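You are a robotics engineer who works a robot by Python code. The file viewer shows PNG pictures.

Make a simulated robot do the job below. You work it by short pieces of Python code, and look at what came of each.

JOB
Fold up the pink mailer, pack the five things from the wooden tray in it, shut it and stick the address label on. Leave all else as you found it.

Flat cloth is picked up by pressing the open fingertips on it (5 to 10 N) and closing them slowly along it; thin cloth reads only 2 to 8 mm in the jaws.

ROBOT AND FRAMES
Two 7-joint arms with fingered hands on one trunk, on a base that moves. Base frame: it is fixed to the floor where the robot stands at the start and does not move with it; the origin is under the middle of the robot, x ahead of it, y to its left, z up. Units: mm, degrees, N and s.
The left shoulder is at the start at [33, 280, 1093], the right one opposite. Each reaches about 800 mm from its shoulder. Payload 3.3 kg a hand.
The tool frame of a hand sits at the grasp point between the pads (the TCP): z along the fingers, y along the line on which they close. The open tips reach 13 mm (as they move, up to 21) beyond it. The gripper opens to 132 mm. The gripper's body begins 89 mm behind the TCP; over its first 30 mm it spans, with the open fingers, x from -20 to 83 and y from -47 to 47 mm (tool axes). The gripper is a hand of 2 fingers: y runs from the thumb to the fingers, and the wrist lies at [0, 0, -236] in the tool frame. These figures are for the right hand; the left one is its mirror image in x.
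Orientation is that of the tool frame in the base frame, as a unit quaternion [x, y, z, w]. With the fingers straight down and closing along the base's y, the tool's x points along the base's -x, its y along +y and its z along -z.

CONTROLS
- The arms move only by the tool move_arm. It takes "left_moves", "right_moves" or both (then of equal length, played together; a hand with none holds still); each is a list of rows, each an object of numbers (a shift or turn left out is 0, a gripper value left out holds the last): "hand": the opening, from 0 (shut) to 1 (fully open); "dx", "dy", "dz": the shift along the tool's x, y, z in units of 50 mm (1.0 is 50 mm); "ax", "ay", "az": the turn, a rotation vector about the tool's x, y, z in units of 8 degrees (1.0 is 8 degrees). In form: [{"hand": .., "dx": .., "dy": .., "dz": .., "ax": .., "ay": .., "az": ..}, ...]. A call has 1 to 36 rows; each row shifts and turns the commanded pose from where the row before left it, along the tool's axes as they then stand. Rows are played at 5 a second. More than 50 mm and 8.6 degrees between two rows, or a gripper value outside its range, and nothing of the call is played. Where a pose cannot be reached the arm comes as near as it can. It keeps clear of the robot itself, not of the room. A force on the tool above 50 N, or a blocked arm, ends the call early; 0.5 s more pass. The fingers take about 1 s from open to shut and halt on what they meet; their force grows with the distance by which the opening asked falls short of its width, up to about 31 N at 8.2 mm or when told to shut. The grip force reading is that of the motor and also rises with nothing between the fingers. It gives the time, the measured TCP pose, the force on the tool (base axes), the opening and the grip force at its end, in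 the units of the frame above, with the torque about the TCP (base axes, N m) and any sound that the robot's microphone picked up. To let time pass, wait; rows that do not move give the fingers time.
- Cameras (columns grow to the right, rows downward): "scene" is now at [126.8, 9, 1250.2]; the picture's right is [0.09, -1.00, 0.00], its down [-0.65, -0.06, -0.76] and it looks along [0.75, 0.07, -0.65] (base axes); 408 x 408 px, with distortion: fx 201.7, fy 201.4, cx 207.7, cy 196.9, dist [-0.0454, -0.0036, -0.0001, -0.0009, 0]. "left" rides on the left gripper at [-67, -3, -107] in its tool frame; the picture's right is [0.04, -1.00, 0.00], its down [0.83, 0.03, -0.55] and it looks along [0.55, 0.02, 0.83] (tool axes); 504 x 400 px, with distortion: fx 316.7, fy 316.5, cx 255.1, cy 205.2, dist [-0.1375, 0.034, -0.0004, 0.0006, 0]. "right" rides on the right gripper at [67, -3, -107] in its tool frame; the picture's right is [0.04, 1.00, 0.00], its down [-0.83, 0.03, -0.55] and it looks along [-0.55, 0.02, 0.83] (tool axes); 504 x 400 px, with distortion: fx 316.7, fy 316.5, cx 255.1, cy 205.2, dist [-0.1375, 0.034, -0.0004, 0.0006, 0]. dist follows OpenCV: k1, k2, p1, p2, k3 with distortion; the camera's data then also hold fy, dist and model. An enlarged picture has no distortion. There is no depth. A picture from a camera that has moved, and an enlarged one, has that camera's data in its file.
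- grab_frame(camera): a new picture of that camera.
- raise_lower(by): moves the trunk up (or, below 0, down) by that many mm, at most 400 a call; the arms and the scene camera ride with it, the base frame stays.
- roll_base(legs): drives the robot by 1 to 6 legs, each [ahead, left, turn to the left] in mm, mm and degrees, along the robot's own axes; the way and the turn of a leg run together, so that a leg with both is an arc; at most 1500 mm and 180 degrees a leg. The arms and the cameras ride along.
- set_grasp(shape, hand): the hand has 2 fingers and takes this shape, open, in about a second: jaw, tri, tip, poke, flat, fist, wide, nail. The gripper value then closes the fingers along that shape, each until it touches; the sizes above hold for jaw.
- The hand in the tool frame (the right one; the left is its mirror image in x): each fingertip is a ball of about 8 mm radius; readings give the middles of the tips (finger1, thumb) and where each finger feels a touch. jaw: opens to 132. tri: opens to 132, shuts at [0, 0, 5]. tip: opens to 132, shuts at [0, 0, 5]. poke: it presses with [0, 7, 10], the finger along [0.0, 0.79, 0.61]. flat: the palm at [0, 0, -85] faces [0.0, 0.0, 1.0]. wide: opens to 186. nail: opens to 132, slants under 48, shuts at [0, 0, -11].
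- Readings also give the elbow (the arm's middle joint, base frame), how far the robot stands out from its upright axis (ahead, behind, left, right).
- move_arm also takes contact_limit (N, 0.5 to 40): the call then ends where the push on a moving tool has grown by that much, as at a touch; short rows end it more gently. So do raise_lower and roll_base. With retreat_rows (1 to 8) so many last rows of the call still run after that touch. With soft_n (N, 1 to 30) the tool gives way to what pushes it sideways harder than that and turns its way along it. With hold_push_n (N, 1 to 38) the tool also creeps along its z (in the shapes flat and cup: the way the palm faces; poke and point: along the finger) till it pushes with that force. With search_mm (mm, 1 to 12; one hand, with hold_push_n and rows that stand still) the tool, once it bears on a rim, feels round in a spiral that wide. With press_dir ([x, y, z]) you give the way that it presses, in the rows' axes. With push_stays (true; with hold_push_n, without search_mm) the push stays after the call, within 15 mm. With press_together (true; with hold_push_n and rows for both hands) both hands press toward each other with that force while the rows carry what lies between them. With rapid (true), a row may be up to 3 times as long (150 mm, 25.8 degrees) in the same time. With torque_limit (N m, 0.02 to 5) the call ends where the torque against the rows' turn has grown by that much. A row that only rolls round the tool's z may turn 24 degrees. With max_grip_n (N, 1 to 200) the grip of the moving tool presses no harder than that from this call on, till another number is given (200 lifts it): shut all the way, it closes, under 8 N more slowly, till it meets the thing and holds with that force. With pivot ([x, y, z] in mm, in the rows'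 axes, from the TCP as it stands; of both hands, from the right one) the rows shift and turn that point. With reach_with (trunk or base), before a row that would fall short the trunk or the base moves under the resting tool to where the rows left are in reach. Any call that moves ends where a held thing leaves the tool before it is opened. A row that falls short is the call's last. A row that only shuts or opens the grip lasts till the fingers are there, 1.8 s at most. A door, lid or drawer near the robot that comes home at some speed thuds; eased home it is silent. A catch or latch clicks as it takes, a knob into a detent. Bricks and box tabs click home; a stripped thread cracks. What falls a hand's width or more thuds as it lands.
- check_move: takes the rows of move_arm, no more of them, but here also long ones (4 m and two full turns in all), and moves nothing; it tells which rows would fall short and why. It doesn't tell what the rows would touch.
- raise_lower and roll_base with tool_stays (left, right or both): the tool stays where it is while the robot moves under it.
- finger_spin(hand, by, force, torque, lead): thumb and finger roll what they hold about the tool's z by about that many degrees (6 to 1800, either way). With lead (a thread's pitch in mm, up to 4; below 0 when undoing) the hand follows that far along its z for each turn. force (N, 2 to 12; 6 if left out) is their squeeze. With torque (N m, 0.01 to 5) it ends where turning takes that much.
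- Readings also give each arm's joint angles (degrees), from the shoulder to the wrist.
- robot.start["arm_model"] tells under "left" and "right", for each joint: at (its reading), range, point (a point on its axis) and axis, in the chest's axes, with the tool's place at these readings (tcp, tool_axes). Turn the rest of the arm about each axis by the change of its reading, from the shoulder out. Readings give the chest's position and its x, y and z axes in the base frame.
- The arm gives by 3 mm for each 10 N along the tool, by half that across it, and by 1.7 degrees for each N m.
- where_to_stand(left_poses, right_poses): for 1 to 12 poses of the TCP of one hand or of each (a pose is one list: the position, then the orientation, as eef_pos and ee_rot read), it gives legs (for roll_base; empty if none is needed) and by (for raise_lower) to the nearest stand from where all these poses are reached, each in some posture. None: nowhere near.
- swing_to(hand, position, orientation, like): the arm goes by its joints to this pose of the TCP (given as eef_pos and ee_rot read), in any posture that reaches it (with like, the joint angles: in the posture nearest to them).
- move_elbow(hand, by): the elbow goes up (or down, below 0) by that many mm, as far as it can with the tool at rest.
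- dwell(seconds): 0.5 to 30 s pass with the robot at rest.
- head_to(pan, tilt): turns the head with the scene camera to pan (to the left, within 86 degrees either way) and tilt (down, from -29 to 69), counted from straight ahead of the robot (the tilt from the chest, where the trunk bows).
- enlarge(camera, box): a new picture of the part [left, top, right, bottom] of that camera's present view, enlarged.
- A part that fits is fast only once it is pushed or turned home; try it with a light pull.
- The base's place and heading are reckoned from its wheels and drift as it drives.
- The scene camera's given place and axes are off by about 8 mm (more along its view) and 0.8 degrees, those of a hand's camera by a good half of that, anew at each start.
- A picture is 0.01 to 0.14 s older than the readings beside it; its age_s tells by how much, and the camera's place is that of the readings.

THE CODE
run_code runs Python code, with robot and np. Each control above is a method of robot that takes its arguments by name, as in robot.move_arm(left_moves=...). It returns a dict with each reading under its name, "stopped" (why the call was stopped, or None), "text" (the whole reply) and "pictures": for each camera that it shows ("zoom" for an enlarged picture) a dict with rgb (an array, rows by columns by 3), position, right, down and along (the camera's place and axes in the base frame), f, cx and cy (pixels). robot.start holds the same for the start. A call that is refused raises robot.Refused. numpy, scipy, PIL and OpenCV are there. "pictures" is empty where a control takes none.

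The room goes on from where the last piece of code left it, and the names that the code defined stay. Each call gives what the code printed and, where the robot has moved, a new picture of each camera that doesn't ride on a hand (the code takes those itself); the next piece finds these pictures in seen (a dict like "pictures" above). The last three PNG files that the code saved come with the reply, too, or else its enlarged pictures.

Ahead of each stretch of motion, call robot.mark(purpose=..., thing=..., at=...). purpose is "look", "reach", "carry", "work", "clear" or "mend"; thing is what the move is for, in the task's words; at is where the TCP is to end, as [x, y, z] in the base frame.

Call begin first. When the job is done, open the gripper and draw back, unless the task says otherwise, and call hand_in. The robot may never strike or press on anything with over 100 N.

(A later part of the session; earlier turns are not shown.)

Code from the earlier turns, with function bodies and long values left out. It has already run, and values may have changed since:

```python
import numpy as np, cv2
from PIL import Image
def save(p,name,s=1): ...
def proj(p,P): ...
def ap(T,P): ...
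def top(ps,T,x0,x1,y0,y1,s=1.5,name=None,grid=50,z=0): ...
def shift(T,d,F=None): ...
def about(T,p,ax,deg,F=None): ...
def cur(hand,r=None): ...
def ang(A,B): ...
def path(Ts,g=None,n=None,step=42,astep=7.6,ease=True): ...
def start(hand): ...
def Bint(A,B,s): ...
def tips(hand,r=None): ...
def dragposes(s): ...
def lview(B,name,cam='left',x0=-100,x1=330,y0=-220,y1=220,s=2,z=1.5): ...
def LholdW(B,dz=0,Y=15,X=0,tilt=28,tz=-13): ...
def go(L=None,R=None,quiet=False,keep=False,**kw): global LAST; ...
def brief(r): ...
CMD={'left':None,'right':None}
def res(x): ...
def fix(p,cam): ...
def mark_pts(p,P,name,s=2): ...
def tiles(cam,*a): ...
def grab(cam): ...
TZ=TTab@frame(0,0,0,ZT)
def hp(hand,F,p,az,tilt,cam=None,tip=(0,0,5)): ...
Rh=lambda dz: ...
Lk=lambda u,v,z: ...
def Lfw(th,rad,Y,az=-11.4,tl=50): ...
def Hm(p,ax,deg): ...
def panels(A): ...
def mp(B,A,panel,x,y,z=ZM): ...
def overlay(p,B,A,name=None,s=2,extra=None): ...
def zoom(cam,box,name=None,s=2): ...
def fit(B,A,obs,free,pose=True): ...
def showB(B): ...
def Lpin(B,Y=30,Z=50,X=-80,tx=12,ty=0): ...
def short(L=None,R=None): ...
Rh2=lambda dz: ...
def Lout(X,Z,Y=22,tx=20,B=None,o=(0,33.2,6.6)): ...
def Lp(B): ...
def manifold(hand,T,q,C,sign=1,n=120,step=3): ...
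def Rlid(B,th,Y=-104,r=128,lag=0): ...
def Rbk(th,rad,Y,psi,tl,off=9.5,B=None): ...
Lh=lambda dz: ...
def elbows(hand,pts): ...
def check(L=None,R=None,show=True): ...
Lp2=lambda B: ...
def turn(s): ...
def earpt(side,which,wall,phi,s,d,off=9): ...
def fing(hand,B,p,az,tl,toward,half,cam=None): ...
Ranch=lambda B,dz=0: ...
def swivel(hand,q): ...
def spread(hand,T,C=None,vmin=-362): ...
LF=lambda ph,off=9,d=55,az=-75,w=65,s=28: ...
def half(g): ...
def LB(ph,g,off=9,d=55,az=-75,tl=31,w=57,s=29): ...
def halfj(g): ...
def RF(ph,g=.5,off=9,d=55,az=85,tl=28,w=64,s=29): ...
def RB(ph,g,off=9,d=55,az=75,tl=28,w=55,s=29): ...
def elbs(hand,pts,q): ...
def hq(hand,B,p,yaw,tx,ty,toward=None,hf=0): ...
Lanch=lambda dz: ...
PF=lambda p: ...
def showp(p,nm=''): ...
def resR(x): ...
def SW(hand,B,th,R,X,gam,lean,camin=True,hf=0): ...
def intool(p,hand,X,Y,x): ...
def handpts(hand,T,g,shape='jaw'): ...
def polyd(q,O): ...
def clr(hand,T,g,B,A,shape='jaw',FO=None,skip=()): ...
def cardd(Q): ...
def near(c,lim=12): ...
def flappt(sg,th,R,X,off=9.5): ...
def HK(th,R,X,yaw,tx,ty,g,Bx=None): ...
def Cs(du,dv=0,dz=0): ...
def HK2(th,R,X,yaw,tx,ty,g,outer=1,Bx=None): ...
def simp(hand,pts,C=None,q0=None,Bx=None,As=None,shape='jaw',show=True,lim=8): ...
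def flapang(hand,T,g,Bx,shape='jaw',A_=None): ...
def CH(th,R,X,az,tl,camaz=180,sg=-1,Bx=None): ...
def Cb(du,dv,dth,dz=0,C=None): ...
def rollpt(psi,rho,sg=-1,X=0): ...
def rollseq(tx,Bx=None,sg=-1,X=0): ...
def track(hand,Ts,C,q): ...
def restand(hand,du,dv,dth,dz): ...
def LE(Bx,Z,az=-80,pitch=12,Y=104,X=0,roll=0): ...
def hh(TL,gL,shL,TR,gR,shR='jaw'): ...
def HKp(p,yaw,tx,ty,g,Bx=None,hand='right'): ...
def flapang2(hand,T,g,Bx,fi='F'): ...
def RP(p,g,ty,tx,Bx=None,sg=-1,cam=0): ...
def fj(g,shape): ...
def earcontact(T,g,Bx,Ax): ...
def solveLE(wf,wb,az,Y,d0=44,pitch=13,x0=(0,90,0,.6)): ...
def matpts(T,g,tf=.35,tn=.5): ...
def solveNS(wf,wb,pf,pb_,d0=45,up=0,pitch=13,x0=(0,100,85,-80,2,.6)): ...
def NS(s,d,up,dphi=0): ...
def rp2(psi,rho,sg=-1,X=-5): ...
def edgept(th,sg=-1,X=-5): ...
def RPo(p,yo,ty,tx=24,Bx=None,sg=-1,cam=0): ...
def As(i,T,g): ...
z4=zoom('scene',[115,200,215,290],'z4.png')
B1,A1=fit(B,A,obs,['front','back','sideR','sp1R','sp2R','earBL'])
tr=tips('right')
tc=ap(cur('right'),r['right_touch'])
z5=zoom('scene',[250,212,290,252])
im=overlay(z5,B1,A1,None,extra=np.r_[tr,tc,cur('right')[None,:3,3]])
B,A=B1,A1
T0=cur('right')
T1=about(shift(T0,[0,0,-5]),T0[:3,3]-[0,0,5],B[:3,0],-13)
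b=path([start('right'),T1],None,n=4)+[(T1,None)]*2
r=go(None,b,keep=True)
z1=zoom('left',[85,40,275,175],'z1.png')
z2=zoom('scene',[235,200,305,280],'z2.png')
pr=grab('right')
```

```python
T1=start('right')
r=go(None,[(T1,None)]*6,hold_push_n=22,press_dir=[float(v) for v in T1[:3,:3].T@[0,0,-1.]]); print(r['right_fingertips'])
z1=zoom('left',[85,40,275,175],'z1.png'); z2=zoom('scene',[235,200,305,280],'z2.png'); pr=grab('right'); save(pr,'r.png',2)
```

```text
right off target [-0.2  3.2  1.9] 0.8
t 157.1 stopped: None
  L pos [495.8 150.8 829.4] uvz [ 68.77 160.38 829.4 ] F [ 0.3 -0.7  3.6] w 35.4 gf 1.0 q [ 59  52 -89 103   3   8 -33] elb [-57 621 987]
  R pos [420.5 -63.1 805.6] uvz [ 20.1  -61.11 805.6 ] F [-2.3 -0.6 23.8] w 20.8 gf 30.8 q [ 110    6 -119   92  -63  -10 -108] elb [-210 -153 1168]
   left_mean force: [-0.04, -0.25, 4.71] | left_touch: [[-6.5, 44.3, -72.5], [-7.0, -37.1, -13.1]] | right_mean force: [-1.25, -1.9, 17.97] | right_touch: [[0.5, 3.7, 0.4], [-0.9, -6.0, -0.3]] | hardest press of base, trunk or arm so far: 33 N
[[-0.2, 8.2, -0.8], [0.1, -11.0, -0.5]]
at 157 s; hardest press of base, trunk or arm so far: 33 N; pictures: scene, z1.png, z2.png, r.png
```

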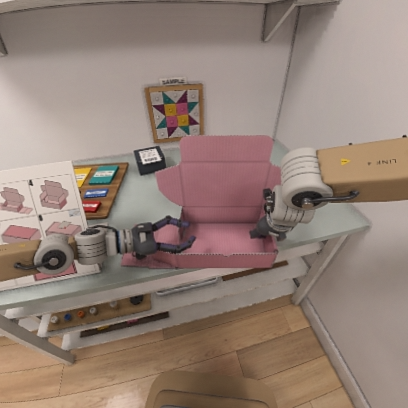

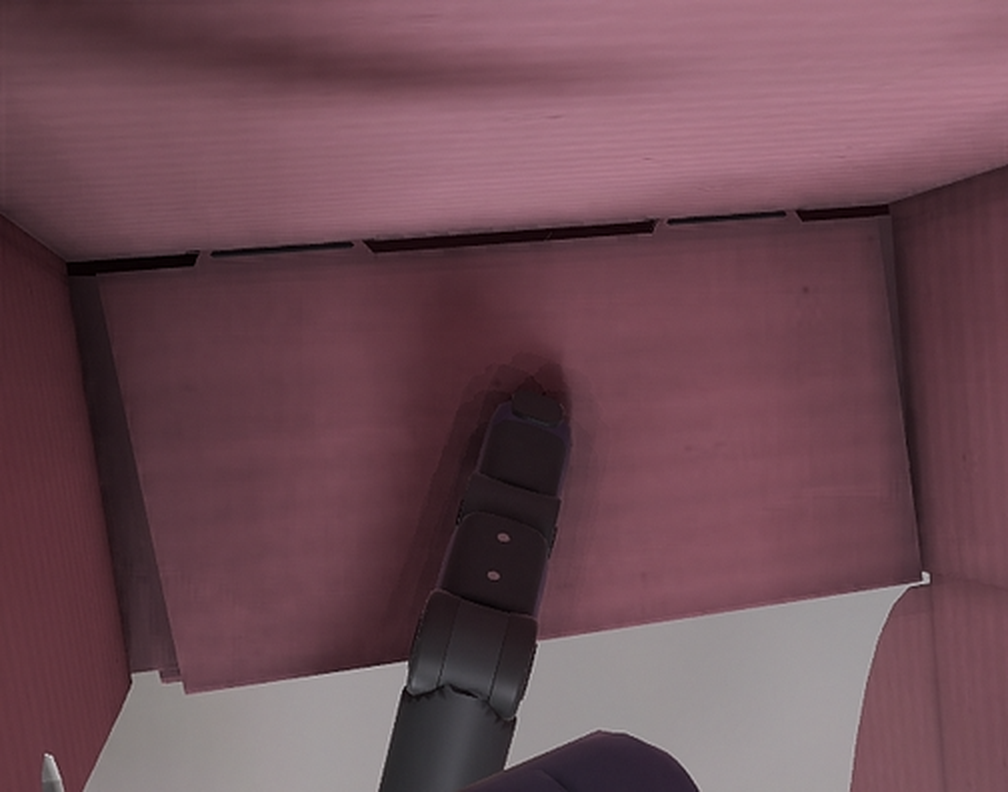

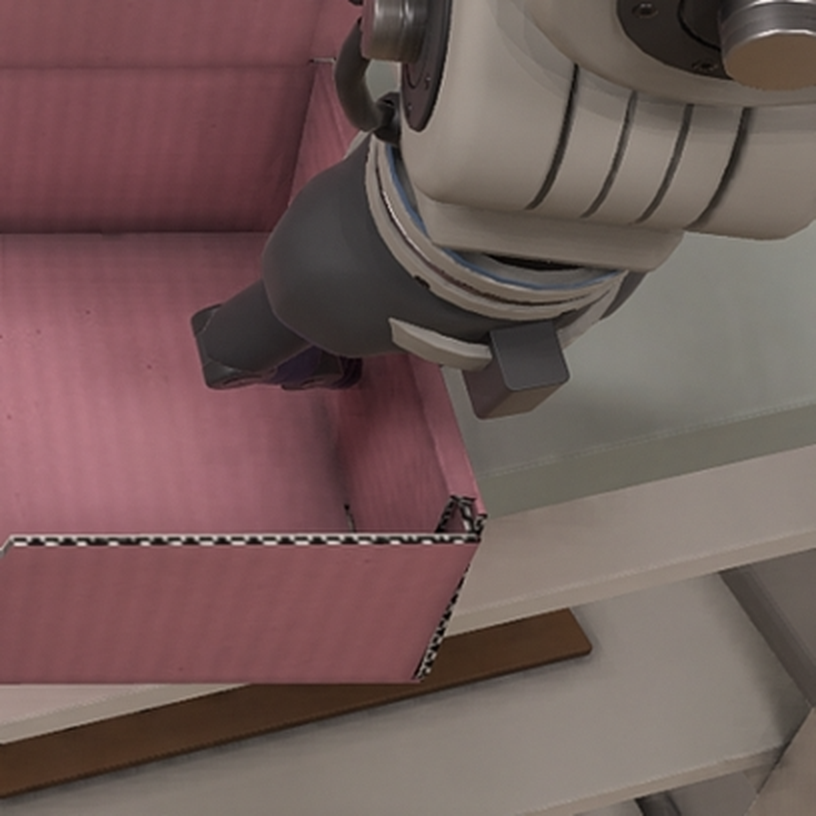

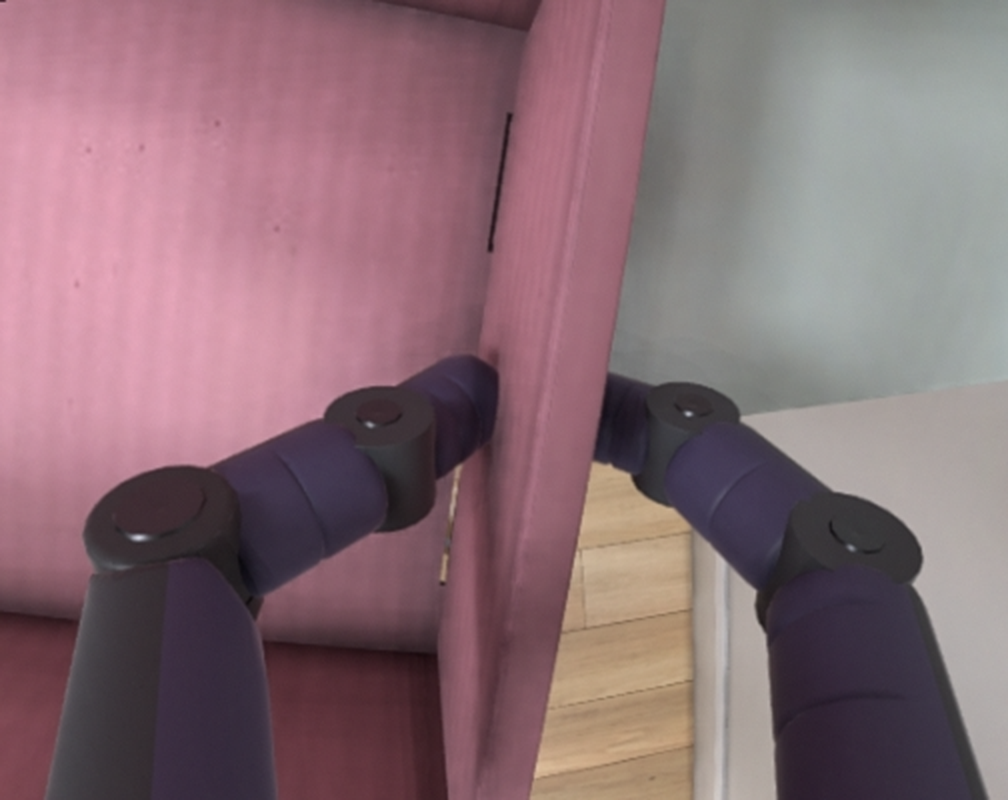

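```python
T1=start('right')
r=go(None,[(T1,0)]*7,hold_push_n=13,max_grip_n=10,press_dir=[float(v) for v in T1[:3,:3].T@[0,0,-1.]]); print(r['right_fingertips'])
z1=zoom('left',[85,40,275,175],'z1.png'); z2=zoom('scene',[235,200,305,280],'z2.png'); pr=grab('right'); save(pr,'r.png',2)
```

```text
right off target [ 0.4 -1.8 -2.9] 0.4
t 158.6 stopped: None
  L pos [496.  150.7 829.4] uvz [ 68.98 160.3  829.4 ] F [-0.4  0.4  4.9] w 35.3 gf 0.9 q [ 59  52 -89 103   3   8 -33] elb [-60 621 987]
  R pos [420.9 -64.9 802.7] uvz [ 20.71 -62.84 802.7 ] F [-1.2  0.5  9.5] w 17.0 gf 10.2 q [ 110    6 -119   92  -62  -10 -108] elb [-209 -153 1167]
   left_mean force: [-0.74, 0.52, 4.65] | left_touch: [[-6.8, 44.8, -71.8], [-7.3, -37.2, -12.7]] | right_mean force: [-1.2, -0.11, 13.37] | right_touch: [[0.6, 4.6, 1.7], [-0.9, -6.5, 2.2]] | hardest press of base, trunk or arm so far: 33 N
[[-0.5, 9.1, 2.8], [0.7, -12.4, 1.6]]
at 159 s; hardest press of base, trunk or arm so far: 33 N; pictures: scene, z1.png, z2.png, r.png
```

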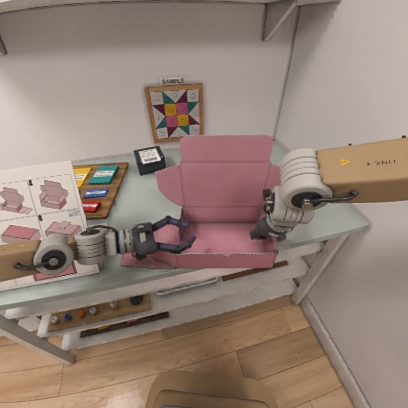

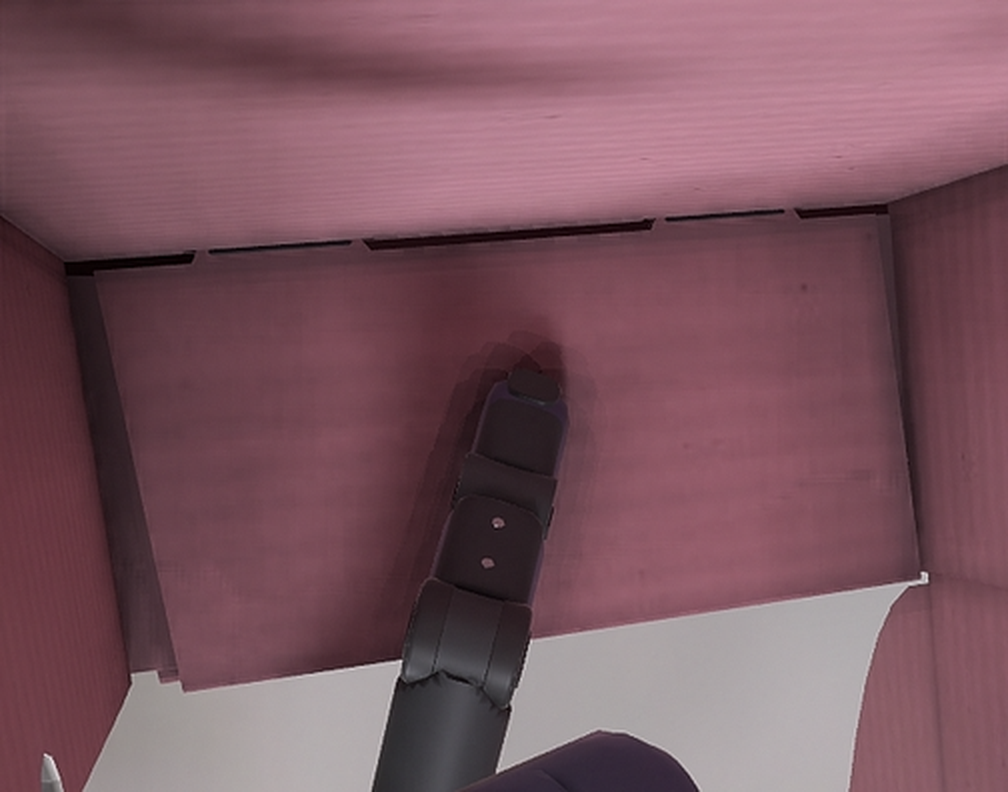

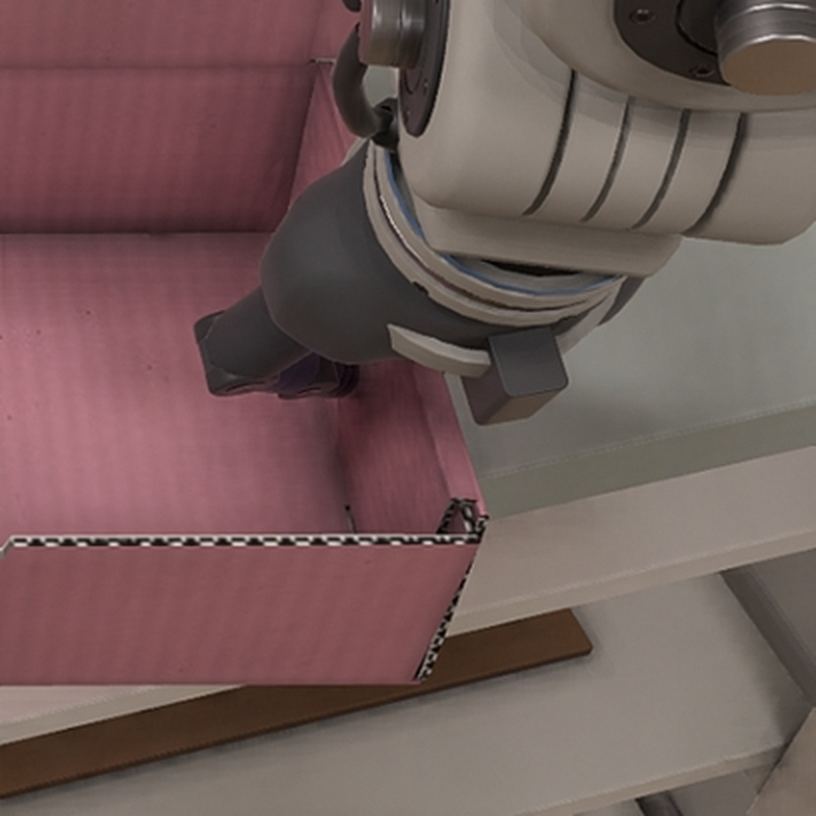

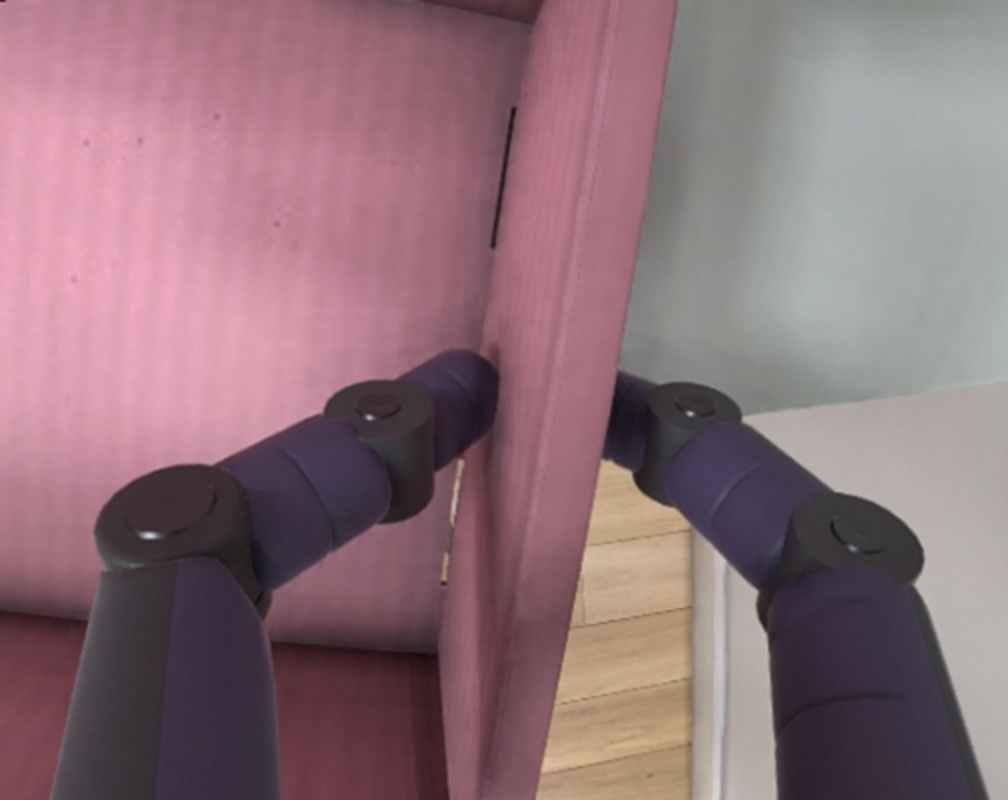

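```python
obs=[(z2,478,541,'front',-156.4,-123.3),(z2,420,682,'front',-80.2,-123.3),(z2,12,540,'front',-156.4,-11),(z2,486,517,'sideR',-81,-201.8),(z2,333,62,'back',155.4,-123.3),(z1,130,677,'front',-156.4,-123.3),(z1,66,262,'base',-79,-122),(z1,889,205,'base',78.5,-122)]
z4=zoom('scene',[115,200,215,290]); pl=grab('left')
B1,A1=fit(B,A,obs+[(z4,62,584,'inL',-73.8,283.2),(z4,297,598,'sideL',-81,201.8)],['front','back','sideR'])
overlay(z4,B1,A1,'z4.png'); overlay(pl,B1,A1,'l.png'); print(ap(np.linalg.inv(B1),tips('right')))
```

```text
res mm [2.76 0.96 2.07 0.77 0.83 0.18 1.95 3.6  3.33 1.78]
box at u,v [54.59 60.59] angle -14.0
{'front': np.float64(84.9), 'back': np.float64(90.0), 'sideR': np.float64(90.9)}
[[  -1.22 -137.22   40.21]
 [  -2.97 -115.77   38.85]]
at 159 s; hardest press of base, trunk or arm so far: 33 N; pictures: z4.png, l.png
```

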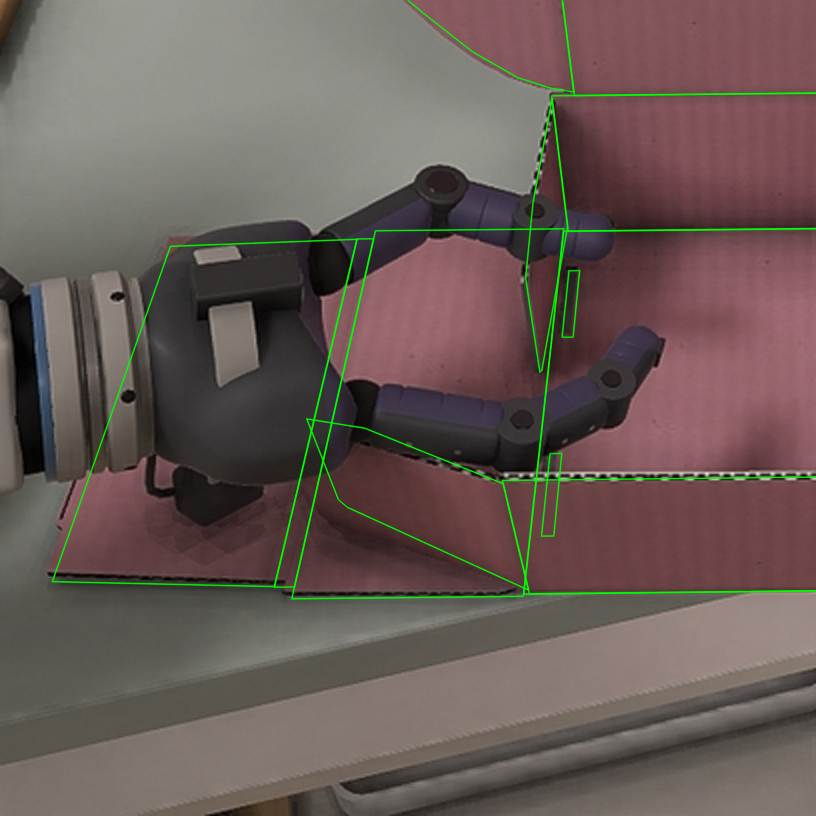

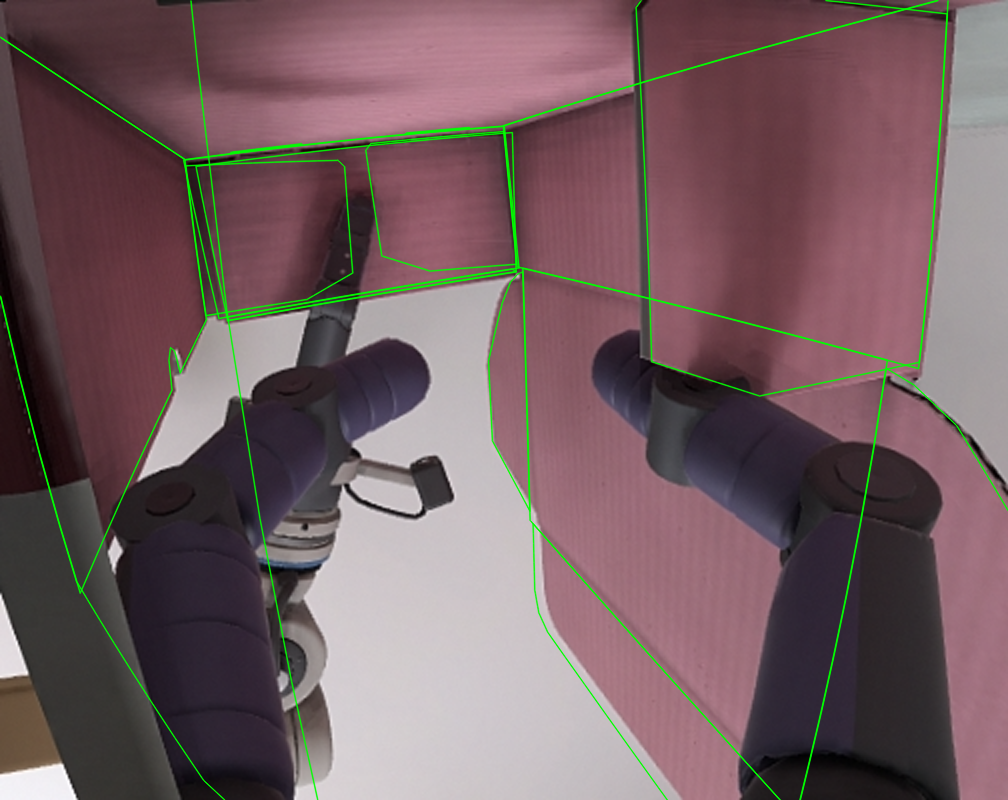

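```python
B,A=fit(B,A,obs+[(z4,49,574,'inL',-73.8,283.2),(z4,283,593,'sideL',-81,201.8),(z4,169,238,'inL',73.8,283.2),(z4,503,474,'front',-156.4,123.3),(z4,552,92,'back',155.4,123.3)],['front','back','sideR'])
A.update(sp1R=75,sp2R=105,sideR=90,earFL=22)
tm=ap(np.linalg.inv(B),tips('right')).mean(0); print(tm); Ym=tm[1]
Tp=hq('right',B,[59,Ym,28],0,42,0)
b=path([start('right'),hq('right',B,[tm[0]+6,Ym,tm[2]+2],0,26,-5),Tp],[.05,.12,.12],n=7,step=20)
b[0]=(b[0][0],.11)
simp('right',b,lim=14)
if check(None,b):
    robot.mark(purpose='work',thing='press the top of the right side wall down with the palm',at=[float(v) for v in Tp[:3,3]])
    r=go(None,b,keep=True); print(r['right_fingertips'])
    z1=zoom('left',[85,40,275,230],'z1.png'); z2=zoom('scene',[235,200,305,280],'z2.png'); pr=grab('right'); save(pr,'r.png',2)
```

```text
res mm [1.36 2.09 0.4  0.65 0.45 0.36 2.13 3.62 0.39 1.61 1.26 1.75 0.5 ]
box at u,v [55.59 61.37] angle -14.5
{'front': np.float64(84.9), 'back': np.float64(89.9), 'sideR': np.float64(89.7)}
[  -1.93 -127.52   39.53]
0 [  -2 -129   44] [ 109    6 -119   91  -62  -10 -106] e 0.0 elb [-209 -150  406] inR:-4(Ttip) earBR:2(Ttip) sideR:2(Ttip) earFR:3(Ttip)
1 [   2 -127   46] [ 109    6 -118   90  -63  -11 -102] e 0.0 elb [-209 -149  404] inR:-2(Ttip) earBR:3(Ttip) sideR:5(Ttip) earFR:9(Ttip)
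2 [   9 -126   45] [ 108    7 -119   93  -61  -17 -101] e 0.0 elb [-210 -155  401] inR:-1(Ttip) earBR:4(Ttip) sideR:6(Ttip)
3 [  20 -126   43] [ 107    8 -120   94  -58  -22 -101] e 0.0 elb [-211 -161  395] inR:-0(Ttip) earBR:4(Ttip) sideR:6(Ttip)
4 [  34 -126   39] [ 106    9 -121   93  -54  -26 -103] e 0.0 elb [-212 -165  387] inR:-1(Ttip) earBR:4(Ttip) sideR:6(Ttip)
5 [  48 -127   35] [ 104    9 -122   92  -50  -30 -105] e 0.0 elb [-212 -169  379] inR:-2(Ttip) earBR:3(Ttip) sideR:5(Ttip)
6 [  56 -128   32] [ 103    9 -123   91  -47  -31 -106] e 0.0 elb [-212 -170  374] inR:-2(Ttip) earBR:3(Ttip) sideR:5(Ttip) back:11(Ttip) spR:12(palm)
OK
  R elbow min v -170.0 end [-212. -170.  374.] [ 103.    9. -123.   91.  -47.  -31. -106.]
   right off target [-19.59  10.4    3.38] 5.6
t 160.3 stopped: stopped in row 7 (right hand): the held thing left the tool; the commanded pose is now the measured one
  L pos [496.5 150.6 830.1] uvz [ 69.49 160.26 830.1 ] F [0.2 0.5 1.5] w 35.7 gf 1.0 q [ 59  52 -89 103   3   8 -33] elb [-59 621 988]
  R pos [456.2 -74.5 796.1] uvz [ 56.92 -68.07 796.1 ] F [-0.5 -0.6  0. ] w 15.5 gf 0.0 q [ 106    8 -120   94  -56  -27 -101] elb [-209 -164 1148]
   left_touch: [[-6.7, 47.6, -66.4], [-8.1, -37.9, -13.3]] | hardest press of base, trunk or arm so far: 33 N
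[[0.6, 15.6, 4.3], [-0.2, -16.9, 4.0]]
at 160 s; hardest press of base, trunk or arm so far: 33 N; pictures: scene, z1.png, z2.png, r.png
```

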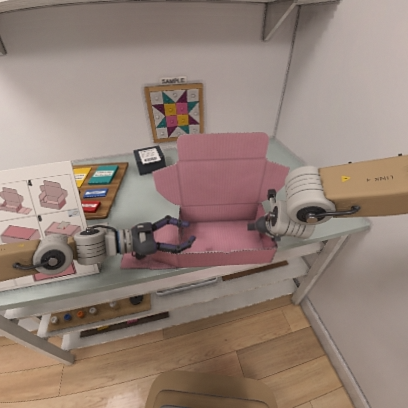

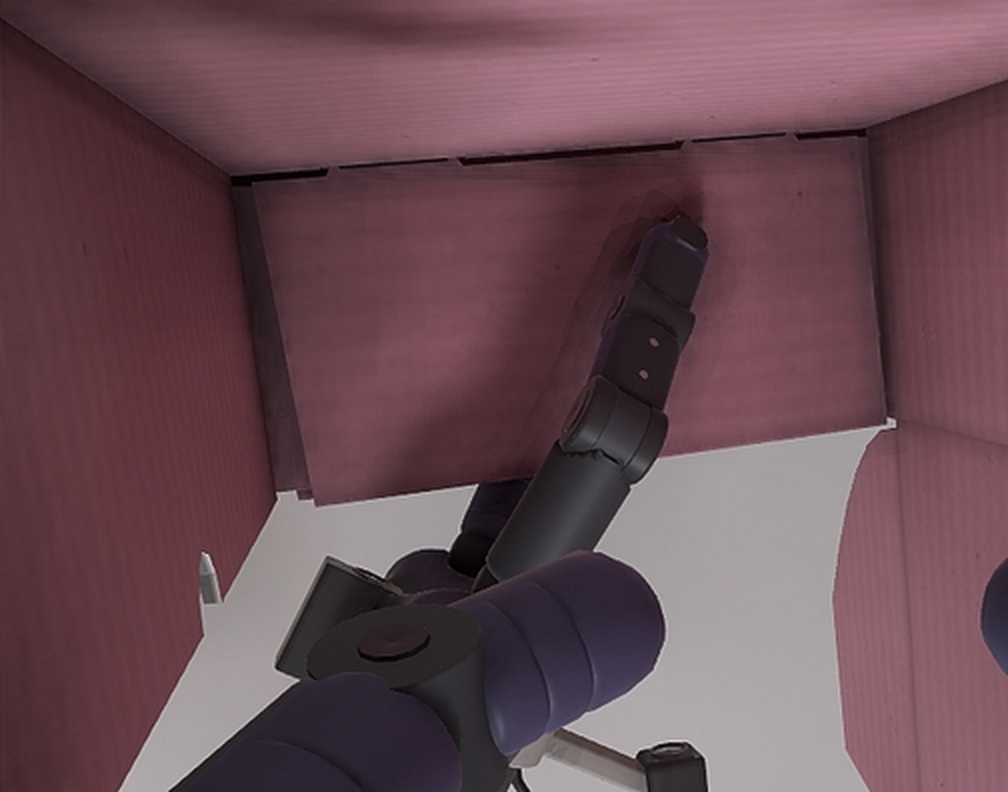

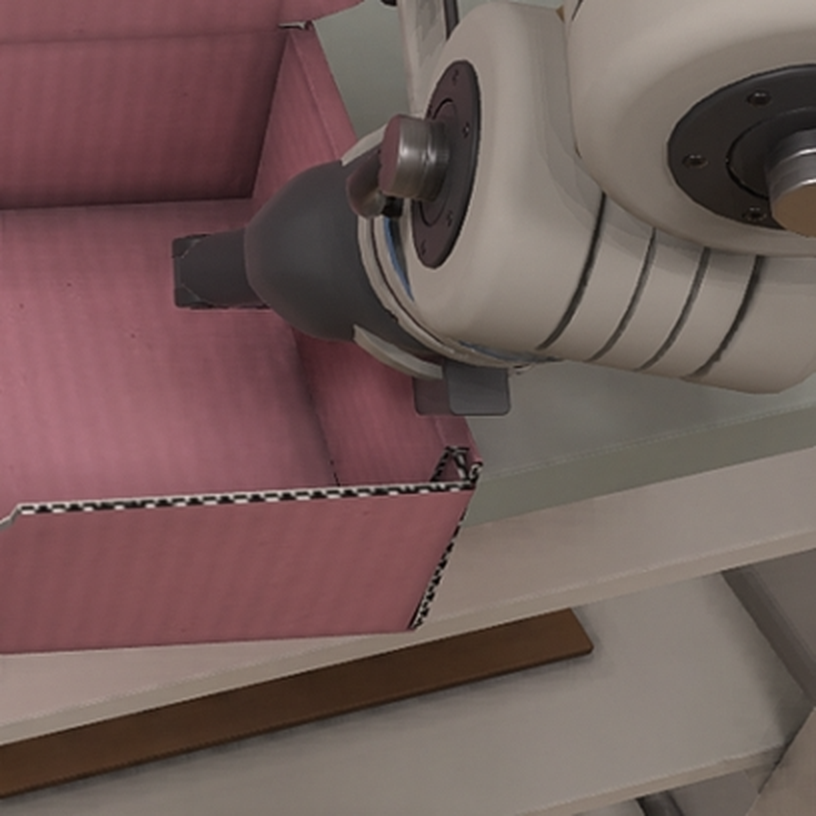

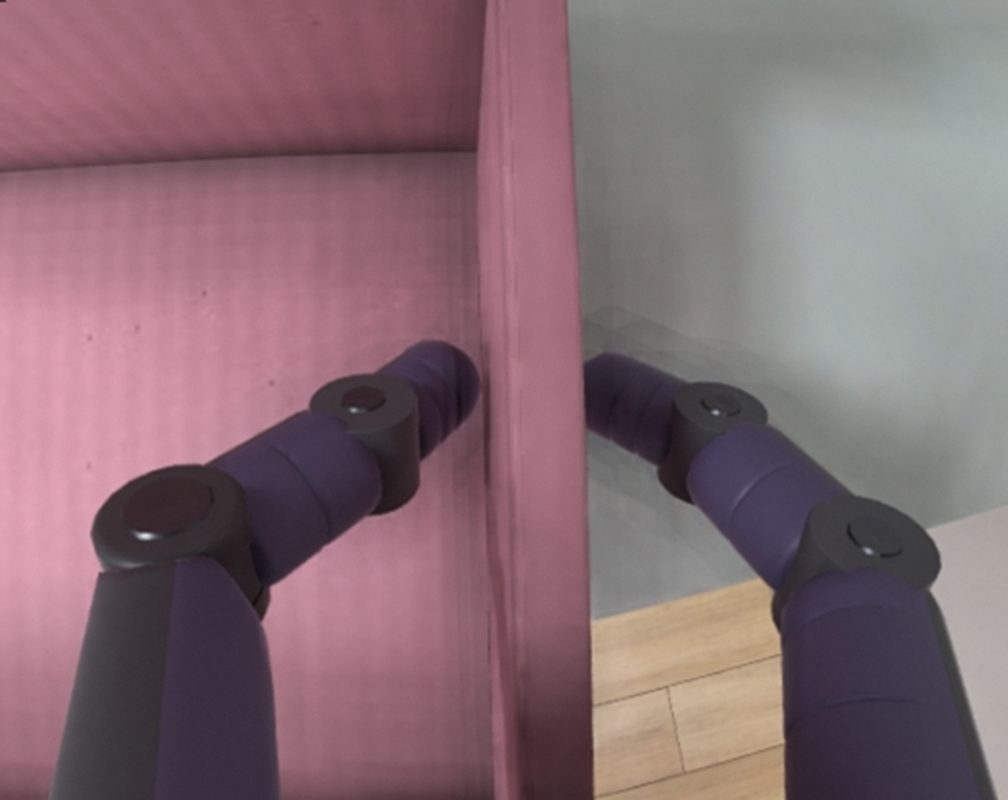

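```python
z4=zoom('scene',[115,200,215,290],'z4.png')
obs=[(z2,472,485,'front',-156.4,-123.3),(z2,412,629,'front',-80.2,-123.3),(z2,20,510,'front',-156.4,-11),(z2,480,463,'sideR',-81,-201.8),(z2,303,25,'back',155.4,-123.3),(z1,277,497,'front',-156.4,-123.3),(z1,232,177,'base',-79,-122),(z1,867,128,'base',78.5,-122)]
B1,A1=fit(B,A,obs,['front','back']); overlay(z4,B1,A1,'z4.png'); overlay(pr,B1,A1,'r.png'); print(ap(np.linalg.inv(B1),tips('right')))
print([intool(z1,'right',X,Y,0 if i>5 else xx).round() for i,(X,Y,xx) in enumerate([(330,558,-20),(277,668,-20)])])
```

```text
res mm [1.37 1.32 0.76 0.94 0.36 0.9  2.33 3.74]
box at u,v [64.8 61. ] angle -11.2
{'front': np.float64(84.7), 'back': np.float64(89.7)}
[[  19.33 -144.02   32.6 ]
 [  20.59 -111.56   31.16]]
[array([ -20.,  278., -143.]), array([ -20.,  274., -200.])]
at 160 s; hardest press of base, trunk or arm so far: 33 N; pictures: z4.png, r.png
```

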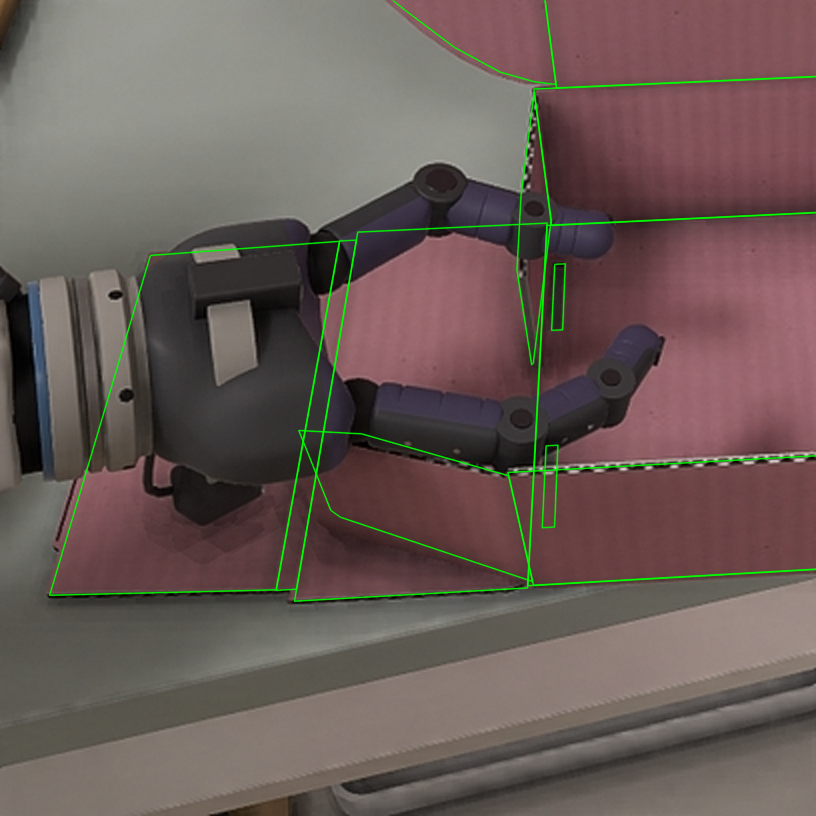

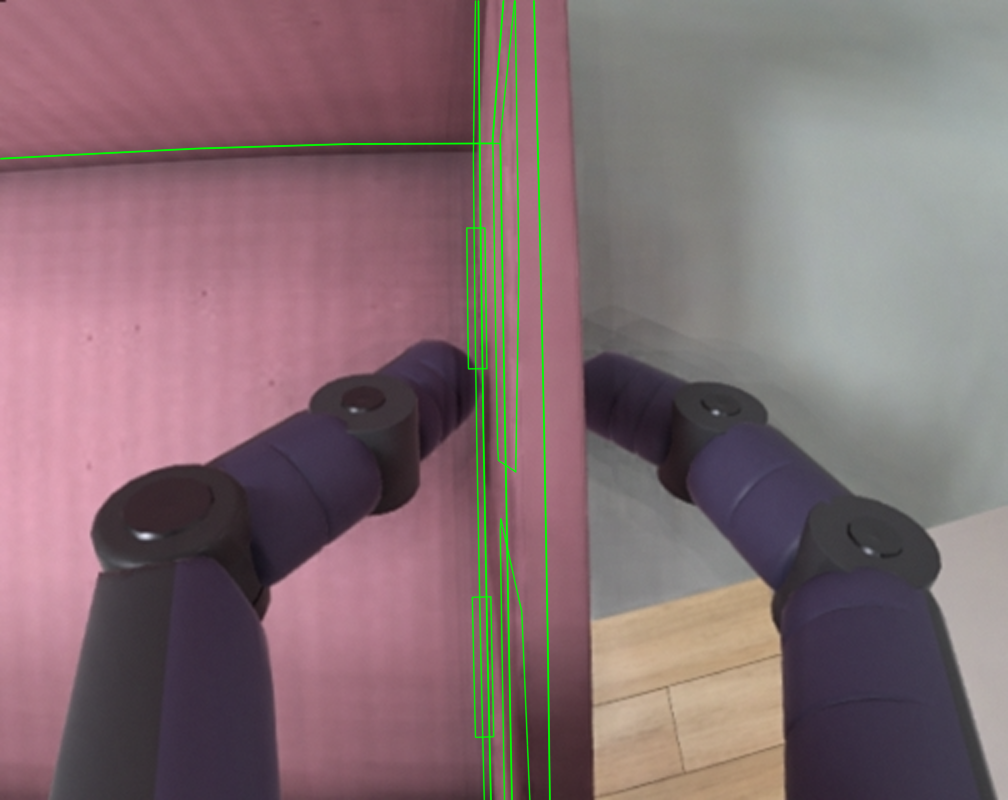

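```python
B,A=B1,A1; CMD['right']=None
Tp=hq('right',B,[58,-126.5,27],0,42,0)
b=path([start('right'),Tp],[.12,.2],n=4,step=20); b=[(T,.2) for T,_ in b]
if check(None,b):
    r=go(None,b,keep=True,max_grip_n=200)
    T1=start('right')
    r=go(None,[(T1,None)]*7,hold_push_n=30,press_dir=[float(v) for v in T1[:3,:3].T@[0,0,-1.]]); print(ap(np.linalg.inv(B),tips('right')),r['right_moment'])
    z1=zoom('left',[85,40,275,230],'z1.png'); z2=zoom('scene',[235,200,305,280],'z2.png'); pr=grab('right'); save(pr,'r.png',2)
```

```text
OK
  R elbow min v -171.0 end [-212. -171.  369.] [ 103.   10. -123.   87.  -43.  -28. -114.]
   right off target [-3.23  1.09 -0.12] 0.3
t 162.1 stopped: None
  L pos [496.3 150.2 830.2] uvz [ 69.34 159.84 830.2 ] F [ 1.2 -0.4  3.3] w 35.4 gf 0.6 q [ 60  52 -88 104   2   8 -32] elb [-57 625 984]
  R pos [489.  -83.5 791.6] uvz [ 90.57 -73.01 791.6 ] F [ 0.3 -0.4 -0.4] w 26.2 gf 0.0 q [ 104   11 -123   90  -44  -30 -112] elb [-215 -178 1131]
   left_touch: [[-7.1, 48.8, -66.2], [-8.4, -38.5, -13.7]] | hardest press of base, trunk or arm so far: 33 N
   right off target [ -3.63   1.29 -15.72] 2.0
t 163.7 stopped: None
  L pos [495.6 150.7 830.1] uvz [ 68.58 160.25 830.1 ] F [ 0.4 -0.5  2.3] w 35.4 gf 0.6 q [ 60  52 -88 103   2   8 -32] elb [-55 620 981]
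  R pos [488.6 -83.3 776. ] uvz [ 90.15 -72.86 776.  ] F [-4.5  0.5 29.5] w 26.3 gf 0.0 q [ 102   10 -123   87  -43  -27 -114] elb [-209 -175 1119]
   left_mean force: [0.3, -0.35, 1.62] | left_touch: [[-5.5, 48.4, -63.5], [-7.5, -39.4, -13.5]] | right_mean force: [-1.7, 0.18, 15.76] | right_touch: [-, [-5.1, -23.5, 14.3]] | heard: click, click | hardest press of base, trunk or arm so far: 33 N
[[  54.02 -147.46   11.26]
 [  53.32 -105.45   10.87]] [0.62, 1.35, 0.05]
at 164 s; hardest press of base, trunk or arm so far: 33 N; pictures: scene, z1.png, z2.png, r.png
```

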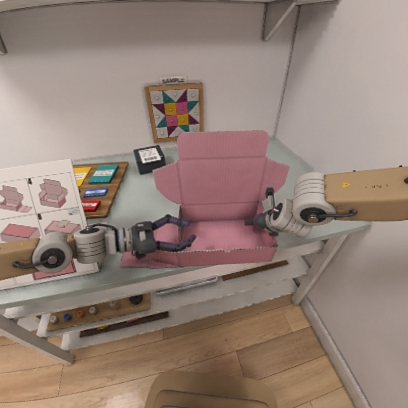

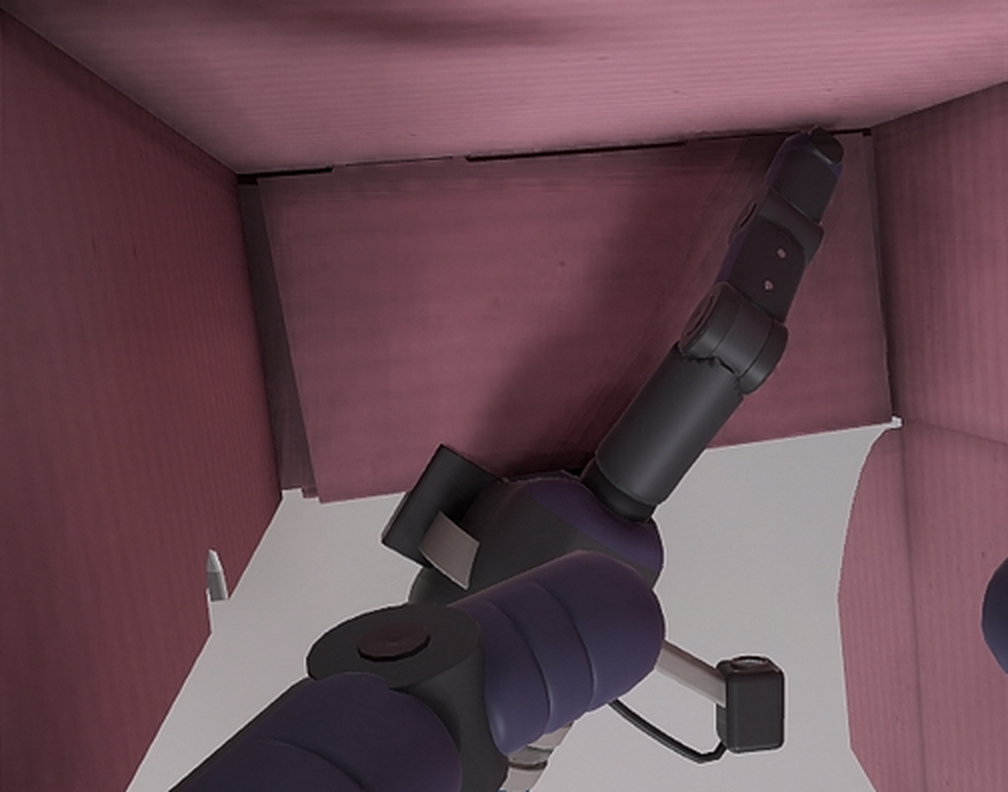

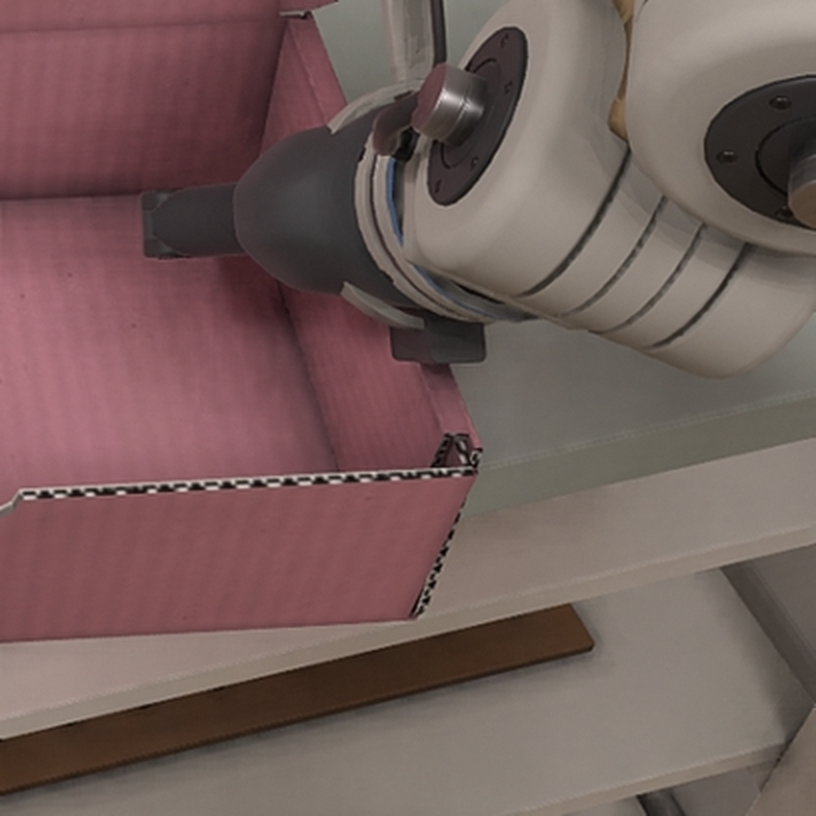

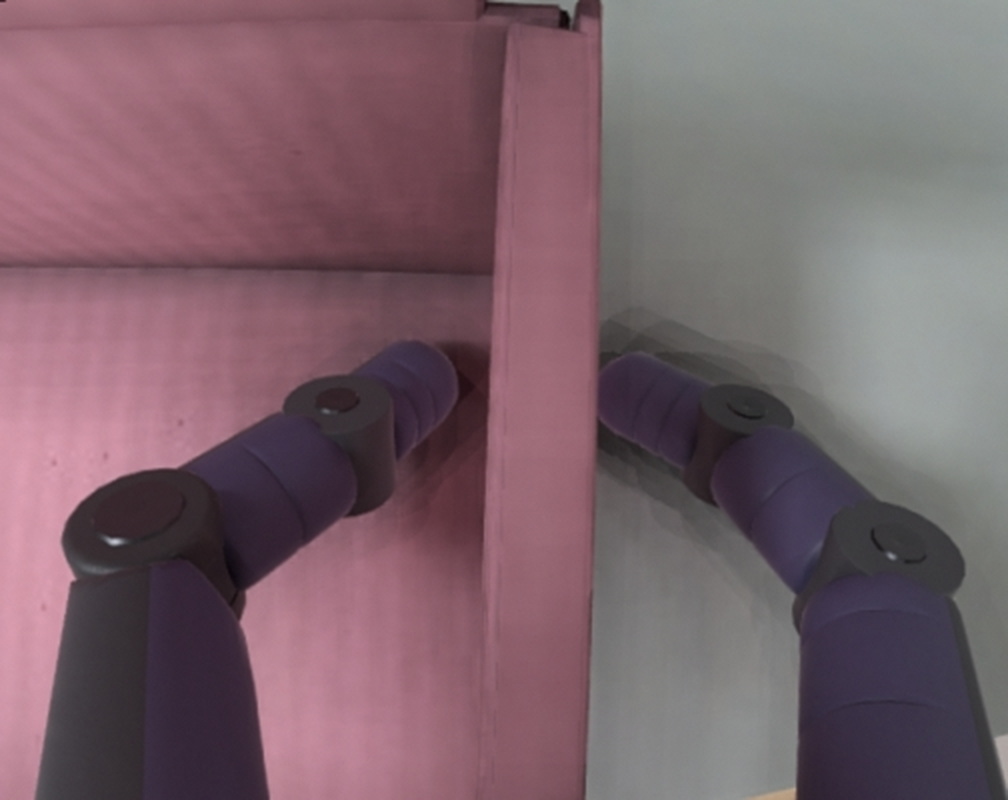

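```python
A.update(sp1R=87,sp2R=93,sideR=90,front=86,back=90)
zt=zoom('scene',[50,145,150,245],'zt.png'); zl=zoom('scene',[125,138,175,188],'zl.png')
top([zoom('scene',[0,130,200,330])],TZ,150,680,120,800,s=1.4,name='t.png',z=15);
```

```text
at 164 s; hardest press of base, trunk or arm so far: 33 N; pictures: zt.png, zl.png, t.png
```

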